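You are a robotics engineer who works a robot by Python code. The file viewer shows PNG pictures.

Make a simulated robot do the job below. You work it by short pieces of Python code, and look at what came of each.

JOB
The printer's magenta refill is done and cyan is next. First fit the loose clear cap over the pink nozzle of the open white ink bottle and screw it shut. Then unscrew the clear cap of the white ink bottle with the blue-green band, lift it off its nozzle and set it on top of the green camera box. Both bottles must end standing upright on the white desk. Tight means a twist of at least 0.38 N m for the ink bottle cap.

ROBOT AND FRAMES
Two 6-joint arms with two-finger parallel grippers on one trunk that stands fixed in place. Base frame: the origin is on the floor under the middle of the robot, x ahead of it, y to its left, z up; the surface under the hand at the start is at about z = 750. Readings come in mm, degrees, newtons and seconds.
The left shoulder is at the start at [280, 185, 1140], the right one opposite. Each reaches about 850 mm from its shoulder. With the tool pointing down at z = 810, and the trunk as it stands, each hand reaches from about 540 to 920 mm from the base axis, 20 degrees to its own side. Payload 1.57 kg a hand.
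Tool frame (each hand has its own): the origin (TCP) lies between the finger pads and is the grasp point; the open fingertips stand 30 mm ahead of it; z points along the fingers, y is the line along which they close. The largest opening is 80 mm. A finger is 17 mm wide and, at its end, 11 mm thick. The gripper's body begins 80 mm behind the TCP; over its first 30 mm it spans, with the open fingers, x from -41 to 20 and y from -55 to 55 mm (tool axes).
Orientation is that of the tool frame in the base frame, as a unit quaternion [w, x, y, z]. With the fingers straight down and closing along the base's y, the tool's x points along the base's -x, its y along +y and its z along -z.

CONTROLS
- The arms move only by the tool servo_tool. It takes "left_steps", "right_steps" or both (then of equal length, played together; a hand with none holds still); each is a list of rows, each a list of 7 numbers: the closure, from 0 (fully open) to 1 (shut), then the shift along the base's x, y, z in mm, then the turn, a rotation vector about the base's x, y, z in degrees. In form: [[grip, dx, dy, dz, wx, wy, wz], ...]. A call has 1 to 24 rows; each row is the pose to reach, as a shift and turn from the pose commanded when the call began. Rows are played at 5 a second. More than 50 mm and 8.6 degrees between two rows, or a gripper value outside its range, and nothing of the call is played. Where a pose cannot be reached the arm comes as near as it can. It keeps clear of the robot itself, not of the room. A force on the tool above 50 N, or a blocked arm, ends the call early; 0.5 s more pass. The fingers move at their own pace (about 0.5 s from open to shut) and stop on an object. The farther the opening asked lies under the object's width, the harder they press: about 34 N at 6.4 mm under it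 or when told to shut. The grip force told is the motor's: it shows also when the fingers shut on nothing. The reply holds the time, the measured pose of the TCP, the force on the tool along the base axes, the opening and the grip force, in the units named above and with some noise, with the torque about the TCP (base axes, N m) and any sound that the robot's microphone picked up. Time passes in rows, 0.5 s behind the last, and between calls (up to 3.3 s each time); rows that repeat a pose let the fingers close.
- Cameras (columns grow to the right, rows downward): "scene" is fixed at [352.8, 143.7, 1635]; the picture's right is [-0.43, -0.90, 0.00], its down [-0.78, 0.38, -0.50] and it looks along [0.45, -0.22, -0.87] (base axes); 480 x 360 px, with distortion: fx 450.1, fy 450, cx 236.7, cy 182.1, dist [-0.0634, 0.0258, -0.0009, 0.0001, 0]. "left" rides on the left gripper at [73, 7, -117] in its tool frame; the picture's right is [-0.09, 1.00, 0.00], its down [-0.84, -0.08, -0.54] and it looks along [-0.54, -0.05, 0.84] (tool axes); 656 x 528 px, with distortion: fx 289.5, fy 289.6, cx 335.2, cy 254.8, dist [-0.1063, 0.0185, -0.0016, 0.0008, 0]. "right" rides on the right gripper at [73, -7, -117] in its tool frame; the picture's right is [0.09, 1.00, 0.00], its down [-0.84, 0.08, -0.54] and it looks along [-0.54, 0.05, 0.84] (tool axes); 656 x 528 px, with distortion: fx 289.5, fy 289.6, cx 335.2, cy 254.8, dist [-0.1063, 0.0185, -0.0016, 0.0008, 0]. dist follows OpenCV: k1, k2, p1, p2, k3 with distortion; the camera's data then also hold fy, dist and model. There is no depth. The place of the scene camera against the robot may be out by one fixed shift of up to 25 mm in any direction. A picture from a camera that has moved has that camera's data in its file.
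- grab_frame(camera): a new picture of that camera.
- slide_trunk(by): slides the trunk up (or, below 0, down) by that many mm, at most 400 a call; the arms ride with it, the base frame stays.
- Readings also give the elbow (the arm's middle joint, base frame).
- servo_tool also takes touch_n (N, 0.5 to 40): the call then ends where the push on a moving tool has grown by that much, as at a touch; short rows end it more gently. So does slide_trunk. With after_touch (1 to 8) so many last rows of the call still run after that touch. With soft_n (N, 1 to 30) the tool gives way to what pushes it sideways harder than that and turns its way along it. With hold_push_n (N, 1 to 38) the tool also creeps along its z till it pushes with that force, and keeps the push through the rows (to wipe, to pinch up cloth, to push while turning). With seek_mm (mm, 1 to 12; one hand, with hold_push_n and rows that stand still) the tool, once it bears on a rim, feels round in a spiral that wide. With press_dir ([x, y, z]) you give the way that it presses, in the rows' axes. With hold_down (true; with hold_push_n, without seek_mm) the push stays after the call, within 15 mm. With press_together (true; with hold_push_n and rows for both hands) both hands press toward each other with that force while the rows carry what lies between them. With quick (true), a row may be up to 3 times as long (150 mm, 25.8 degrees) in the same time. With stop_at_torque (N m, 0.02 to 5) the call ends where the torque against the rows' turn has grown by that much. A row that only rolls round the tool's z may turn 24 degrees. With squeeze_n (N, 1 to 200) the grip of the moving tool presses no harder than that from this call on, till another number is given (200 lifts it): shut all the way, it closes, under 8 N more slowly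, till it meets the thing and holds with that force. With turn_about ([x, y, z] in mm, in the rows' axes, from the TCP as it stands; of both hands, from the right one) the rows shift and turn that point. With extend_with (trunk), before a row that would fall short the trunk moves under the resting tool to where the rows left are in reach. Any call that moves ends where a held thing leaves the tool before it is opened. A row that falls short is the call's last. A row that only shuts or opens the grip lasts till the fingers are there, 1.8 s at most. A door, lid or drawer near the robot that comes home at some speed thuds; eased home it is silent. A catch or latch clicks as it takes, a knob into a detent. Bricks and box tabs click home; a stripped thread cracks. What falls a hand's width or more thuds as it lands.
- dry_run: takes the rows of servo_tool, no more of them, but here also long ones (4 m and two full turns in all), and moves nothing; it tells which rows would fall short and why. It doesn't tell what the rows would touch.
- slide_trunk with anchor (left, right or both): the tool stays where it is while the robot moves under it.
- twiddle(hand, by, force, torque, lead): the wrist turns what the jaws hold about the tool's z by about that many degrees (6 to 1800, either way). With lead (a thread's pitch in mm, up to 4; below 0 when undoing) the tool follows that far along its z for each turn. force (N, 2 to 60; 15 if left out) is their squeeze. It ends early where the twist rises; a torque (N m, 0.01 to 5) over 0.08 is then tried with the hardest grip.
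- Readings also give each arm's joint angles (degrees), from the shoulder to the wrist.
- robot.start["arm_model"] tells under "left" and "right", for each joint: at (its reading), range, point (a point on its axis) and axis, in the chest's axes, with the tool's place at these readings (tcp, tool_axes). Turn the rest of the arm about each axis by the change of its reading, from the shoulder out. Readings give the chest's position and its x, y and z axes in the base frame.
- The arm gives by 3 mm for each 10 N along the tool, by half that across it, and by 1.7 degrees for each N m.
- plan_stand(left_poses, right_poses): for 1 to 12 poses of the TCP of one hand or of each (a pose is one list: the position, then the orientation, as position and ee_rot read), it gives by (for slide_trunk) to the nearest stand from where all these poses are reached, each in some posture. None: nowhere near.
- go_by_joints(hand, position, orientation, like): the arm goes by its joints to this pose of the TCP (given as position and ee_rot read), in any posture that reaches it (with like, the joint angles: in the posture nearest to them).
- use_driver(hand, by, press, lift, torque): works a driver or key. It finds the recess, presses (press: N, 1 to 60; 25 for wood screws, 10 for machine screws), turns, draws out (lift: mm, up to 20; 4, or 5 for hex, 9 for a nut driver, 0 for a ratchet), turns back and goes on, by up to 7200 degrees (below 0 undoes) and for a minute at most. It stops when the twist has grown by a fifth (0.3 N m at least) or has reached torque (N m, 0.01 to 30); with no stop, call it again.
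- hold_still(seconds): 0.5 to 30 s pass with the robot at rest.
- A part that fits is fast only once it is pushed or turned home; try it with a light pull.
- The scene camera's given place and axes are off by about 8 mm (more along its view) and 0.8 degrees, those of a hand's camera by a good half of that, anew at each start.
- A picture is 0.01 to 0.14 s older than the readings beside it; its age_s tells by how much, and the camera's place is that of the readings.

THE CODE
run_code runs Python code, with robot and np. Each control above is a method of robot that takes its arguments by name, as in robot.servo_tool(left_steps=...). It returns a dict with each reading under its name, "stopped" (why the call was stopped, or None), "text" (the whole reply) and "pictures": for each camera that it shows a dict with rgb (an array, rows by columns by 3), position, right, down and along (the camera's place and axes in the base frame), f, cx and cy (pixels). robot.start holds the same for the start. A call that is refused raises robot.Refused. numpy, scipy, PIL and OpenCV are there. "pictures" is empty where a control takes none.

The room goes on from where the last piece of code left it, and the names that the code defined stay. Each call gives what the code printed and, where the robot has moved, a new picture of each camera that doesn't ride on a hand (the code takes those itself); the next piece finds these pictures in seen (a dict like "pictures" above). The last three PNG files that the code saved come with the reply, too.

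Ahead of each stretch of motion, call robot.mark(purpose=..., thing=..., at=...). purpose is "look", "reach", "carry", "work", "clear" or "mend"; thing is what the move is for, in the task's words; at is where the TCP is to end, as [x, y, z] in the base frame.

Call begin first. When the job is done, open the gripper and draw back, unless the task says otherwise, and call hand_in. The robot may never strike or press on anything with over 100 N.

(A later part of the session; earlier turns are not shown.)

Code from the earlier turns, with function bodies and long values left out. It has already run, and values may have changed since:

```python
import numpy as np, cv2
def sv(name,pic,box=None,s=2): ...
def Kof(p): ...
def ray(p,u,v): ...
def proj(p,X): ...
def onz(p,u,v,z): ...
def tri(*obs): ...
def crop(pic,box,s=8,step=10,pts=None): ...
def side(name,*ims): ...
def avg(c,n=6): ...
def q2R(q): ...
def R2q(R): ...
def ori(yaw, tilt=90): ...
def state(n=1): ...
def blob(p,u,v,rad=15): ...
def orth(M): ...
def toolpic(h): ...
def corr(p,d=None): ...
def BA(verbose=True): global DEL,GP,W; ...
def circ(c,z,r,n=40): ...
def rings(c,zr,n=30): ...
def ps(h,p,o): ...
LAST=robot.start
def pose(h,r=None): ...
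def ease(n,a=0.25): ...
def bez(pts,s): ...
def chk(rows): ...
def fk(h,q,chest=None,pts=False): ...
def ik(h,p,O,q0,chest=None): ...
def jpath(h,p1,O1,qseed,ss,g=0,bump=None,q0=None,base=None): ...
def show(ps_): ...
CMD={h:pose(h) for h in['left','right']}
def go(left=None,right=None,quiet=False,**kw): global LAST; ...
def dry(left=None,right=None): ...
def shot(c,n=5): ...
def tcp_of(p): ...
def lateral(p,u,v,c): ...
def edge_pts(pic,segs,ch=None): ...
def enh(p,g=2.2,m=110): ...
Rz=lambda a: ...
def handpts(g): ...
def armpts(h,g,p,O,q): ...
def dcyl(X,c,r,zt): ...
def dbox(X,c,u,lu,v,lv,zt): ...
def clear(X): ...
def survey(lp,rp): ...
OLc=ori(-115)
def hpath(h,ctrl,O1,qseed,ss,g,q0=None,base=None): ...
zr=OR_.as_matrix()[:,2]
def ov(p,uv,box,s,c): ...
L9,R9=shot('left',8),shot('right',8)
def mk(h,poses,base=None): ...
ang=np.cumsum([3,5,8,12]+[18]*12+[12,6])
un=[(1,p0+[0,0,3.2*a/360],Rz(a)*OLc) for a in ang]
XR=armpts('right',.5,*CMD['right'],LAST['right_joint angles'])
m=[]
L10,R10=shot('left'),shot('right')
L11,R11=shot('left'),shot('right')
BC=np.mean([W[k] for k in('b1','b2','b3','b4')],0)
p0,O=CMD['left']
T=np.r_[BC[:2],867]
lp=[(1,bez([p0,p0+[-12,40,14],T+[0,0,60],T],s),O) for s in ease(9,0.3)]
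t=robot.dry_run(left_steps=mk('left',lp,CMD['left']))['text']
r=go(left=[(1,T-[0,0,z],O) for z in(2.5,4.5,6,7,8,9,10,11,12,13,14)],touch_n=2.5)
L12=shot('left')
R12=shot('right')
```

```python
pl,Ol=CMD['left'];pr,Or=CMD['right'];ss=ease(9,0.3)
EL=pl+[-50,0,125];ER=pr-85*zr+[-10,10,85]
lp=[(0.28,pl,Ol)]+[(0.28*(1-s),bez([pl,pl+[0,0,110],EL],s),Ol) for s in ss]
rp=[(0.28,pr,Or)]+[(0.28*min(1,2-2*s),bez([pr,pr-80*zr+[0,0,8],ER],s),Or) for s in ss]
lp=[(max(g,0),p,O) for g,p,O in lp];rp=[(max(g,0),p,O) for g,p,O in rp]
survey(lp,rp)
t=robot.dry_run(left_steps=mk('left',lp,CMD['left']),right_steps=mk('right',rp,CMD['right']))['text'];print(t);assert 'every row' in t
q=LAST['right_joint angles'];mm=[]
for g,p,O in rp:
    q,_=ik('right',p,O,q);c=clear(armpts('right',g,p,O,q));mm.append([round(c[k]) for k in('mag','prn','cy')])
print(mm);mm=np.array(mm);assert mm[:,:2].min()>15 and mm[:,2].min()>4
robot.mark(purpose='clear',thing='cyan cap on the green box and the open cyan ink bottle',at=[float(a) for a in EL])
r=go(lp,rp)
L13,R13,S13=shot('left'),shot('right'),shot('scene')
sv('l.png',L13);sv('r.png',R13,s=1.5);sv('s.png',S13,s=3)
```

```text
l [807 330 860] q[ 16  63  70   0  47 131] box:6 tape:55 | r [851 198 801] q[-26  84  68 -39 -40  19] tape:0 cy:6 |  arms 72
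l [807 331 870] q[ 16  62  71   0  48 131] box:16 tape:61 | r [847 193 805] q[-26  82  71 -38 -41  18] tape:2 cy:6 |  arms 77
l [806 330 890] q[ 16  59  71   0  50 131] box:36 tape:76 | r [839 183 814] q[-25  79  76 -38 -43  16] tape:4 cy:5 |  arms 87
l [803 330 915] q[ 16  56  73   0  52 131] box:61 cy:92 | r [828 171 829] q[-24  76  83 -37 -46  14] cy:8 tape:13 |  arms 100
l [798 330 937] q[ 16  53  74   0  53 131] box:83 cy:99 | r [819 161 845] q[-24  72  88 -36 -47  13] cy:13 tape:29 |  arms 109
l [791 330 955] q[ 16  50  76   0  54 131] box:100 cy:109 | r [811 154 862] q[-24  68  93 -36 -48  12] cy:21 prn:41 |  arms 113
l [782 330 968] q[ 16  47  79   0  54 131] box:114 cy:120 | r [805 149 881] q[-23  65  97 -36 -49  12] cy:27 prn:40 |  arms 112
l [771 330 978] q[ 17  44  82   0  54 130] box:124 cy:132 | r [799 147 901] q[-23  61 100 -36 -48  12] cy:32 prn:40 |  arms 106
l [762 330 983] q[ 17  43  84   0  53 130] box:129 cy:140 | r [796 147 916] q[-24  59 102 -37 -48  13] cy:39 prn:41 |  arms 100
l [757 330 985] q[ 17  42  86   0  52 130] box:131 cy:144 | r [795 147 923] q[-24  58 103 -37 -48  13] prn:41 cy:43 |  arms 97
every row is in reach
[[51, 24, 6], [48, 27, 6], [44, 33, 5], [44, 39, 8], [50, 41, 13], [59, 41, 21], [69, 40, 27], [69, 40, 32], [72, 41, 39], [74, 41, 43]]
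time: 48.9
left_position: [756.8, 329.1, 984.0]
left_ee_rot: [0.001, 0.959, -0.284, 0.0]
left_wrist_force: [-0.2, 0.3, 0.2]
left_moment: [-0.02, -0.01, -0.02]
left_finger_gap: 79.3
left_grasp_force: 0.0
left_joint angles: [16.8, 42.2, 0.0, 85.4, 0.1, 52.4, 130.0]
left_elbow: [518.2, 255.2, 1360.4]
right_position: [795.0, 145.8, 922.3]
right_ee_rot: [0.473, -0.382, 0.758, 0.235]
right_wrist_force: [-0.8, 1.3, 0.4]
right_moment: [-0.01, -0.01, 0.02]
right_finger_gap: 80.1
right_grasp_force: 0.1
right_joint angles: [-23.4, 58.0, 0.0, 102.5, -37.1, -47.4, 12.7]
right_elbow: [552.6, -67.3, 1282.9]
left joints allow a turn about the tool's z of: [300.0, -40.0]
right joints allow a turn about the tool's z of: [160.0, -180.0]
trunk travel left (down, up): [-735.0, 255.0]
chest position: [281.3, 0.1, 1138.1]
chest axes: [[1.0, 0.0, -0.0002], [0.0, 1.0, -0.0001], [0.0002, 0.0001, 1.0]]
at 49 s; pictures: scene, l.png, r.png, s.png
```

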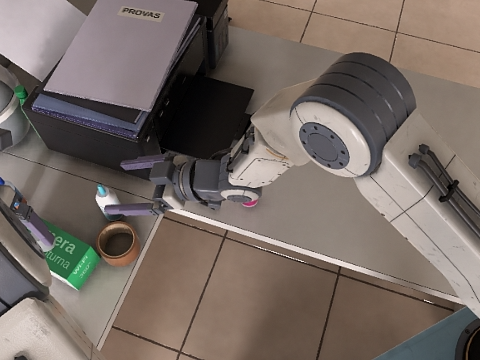

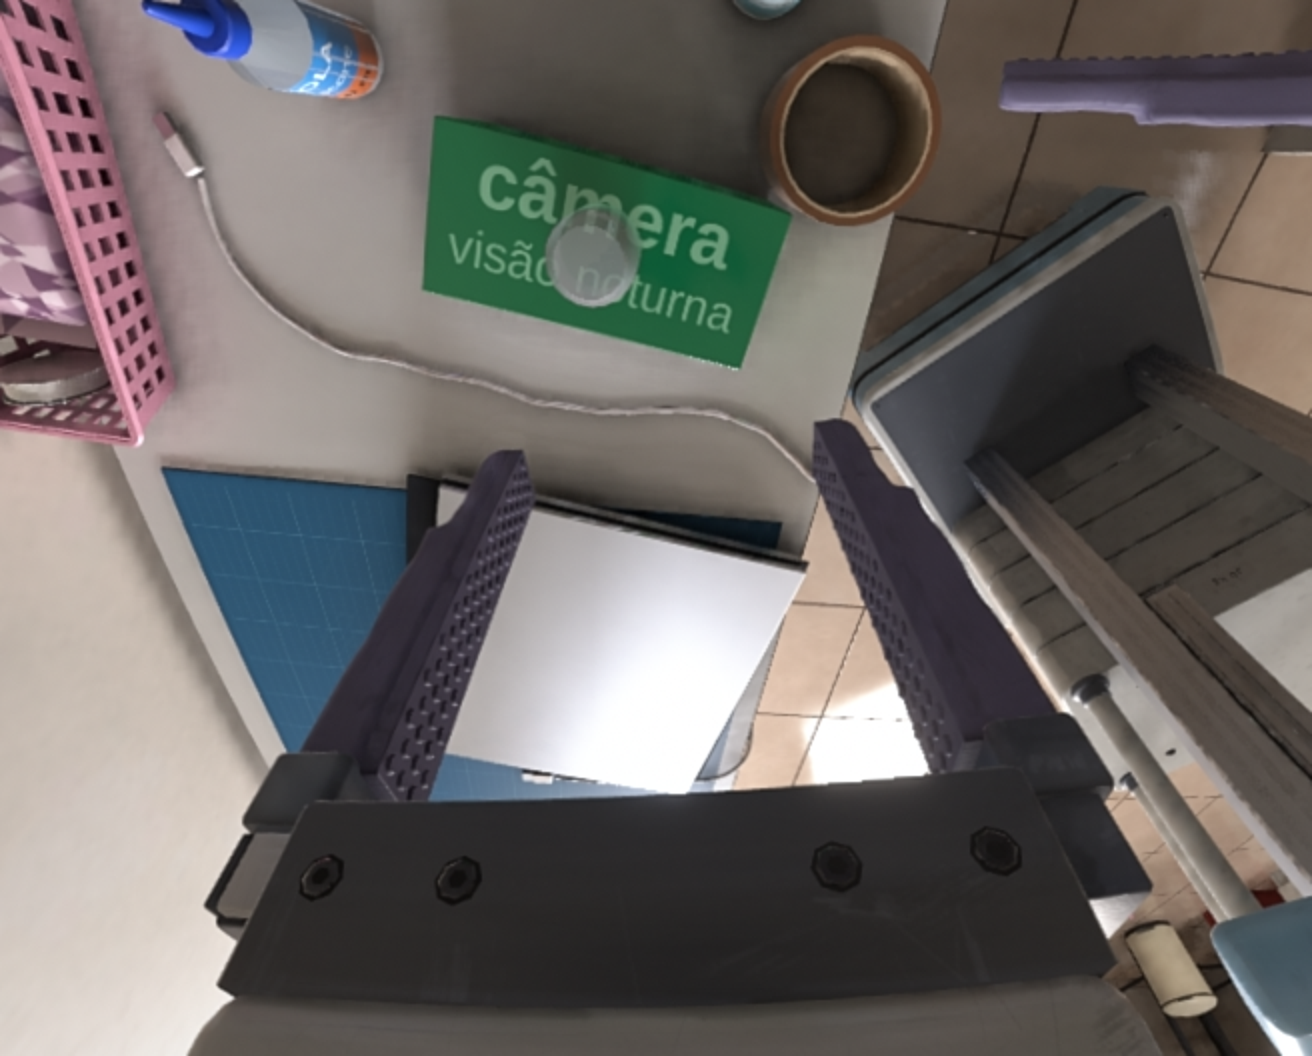

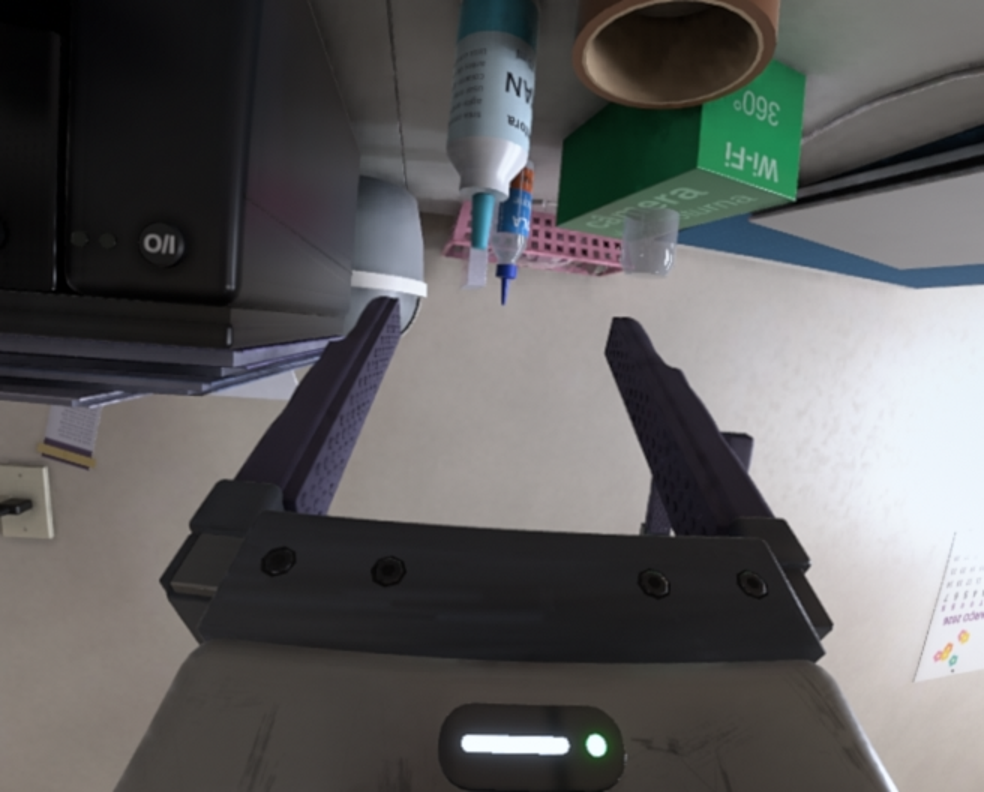

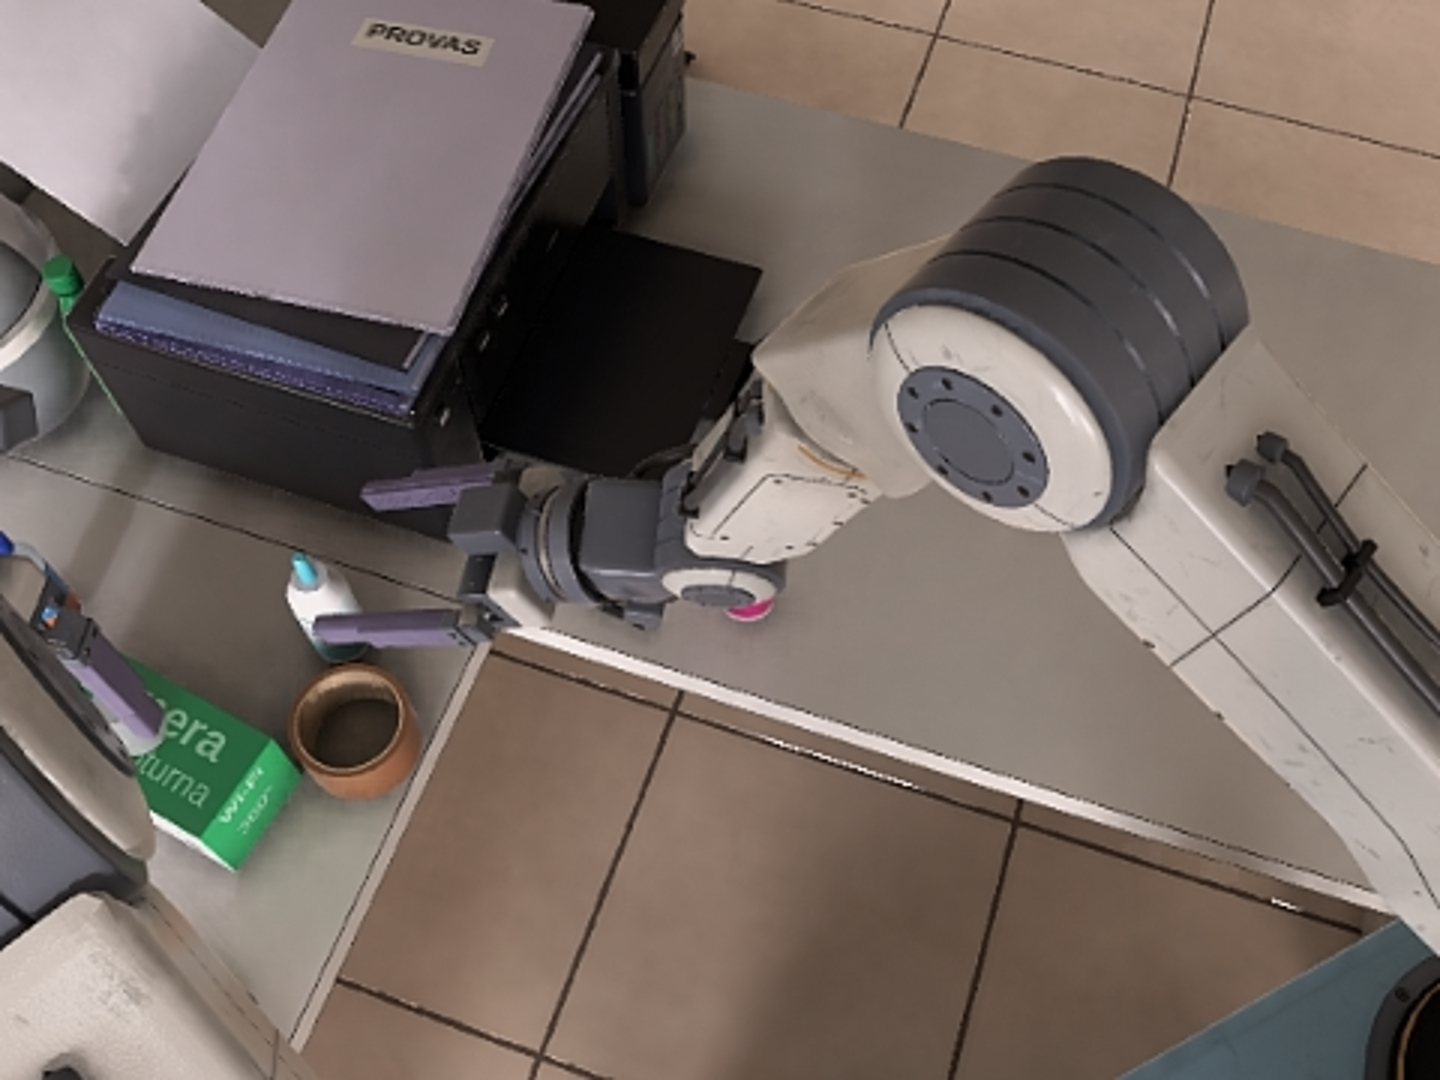

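Request:
hand_in()

```text
Handed in.
```

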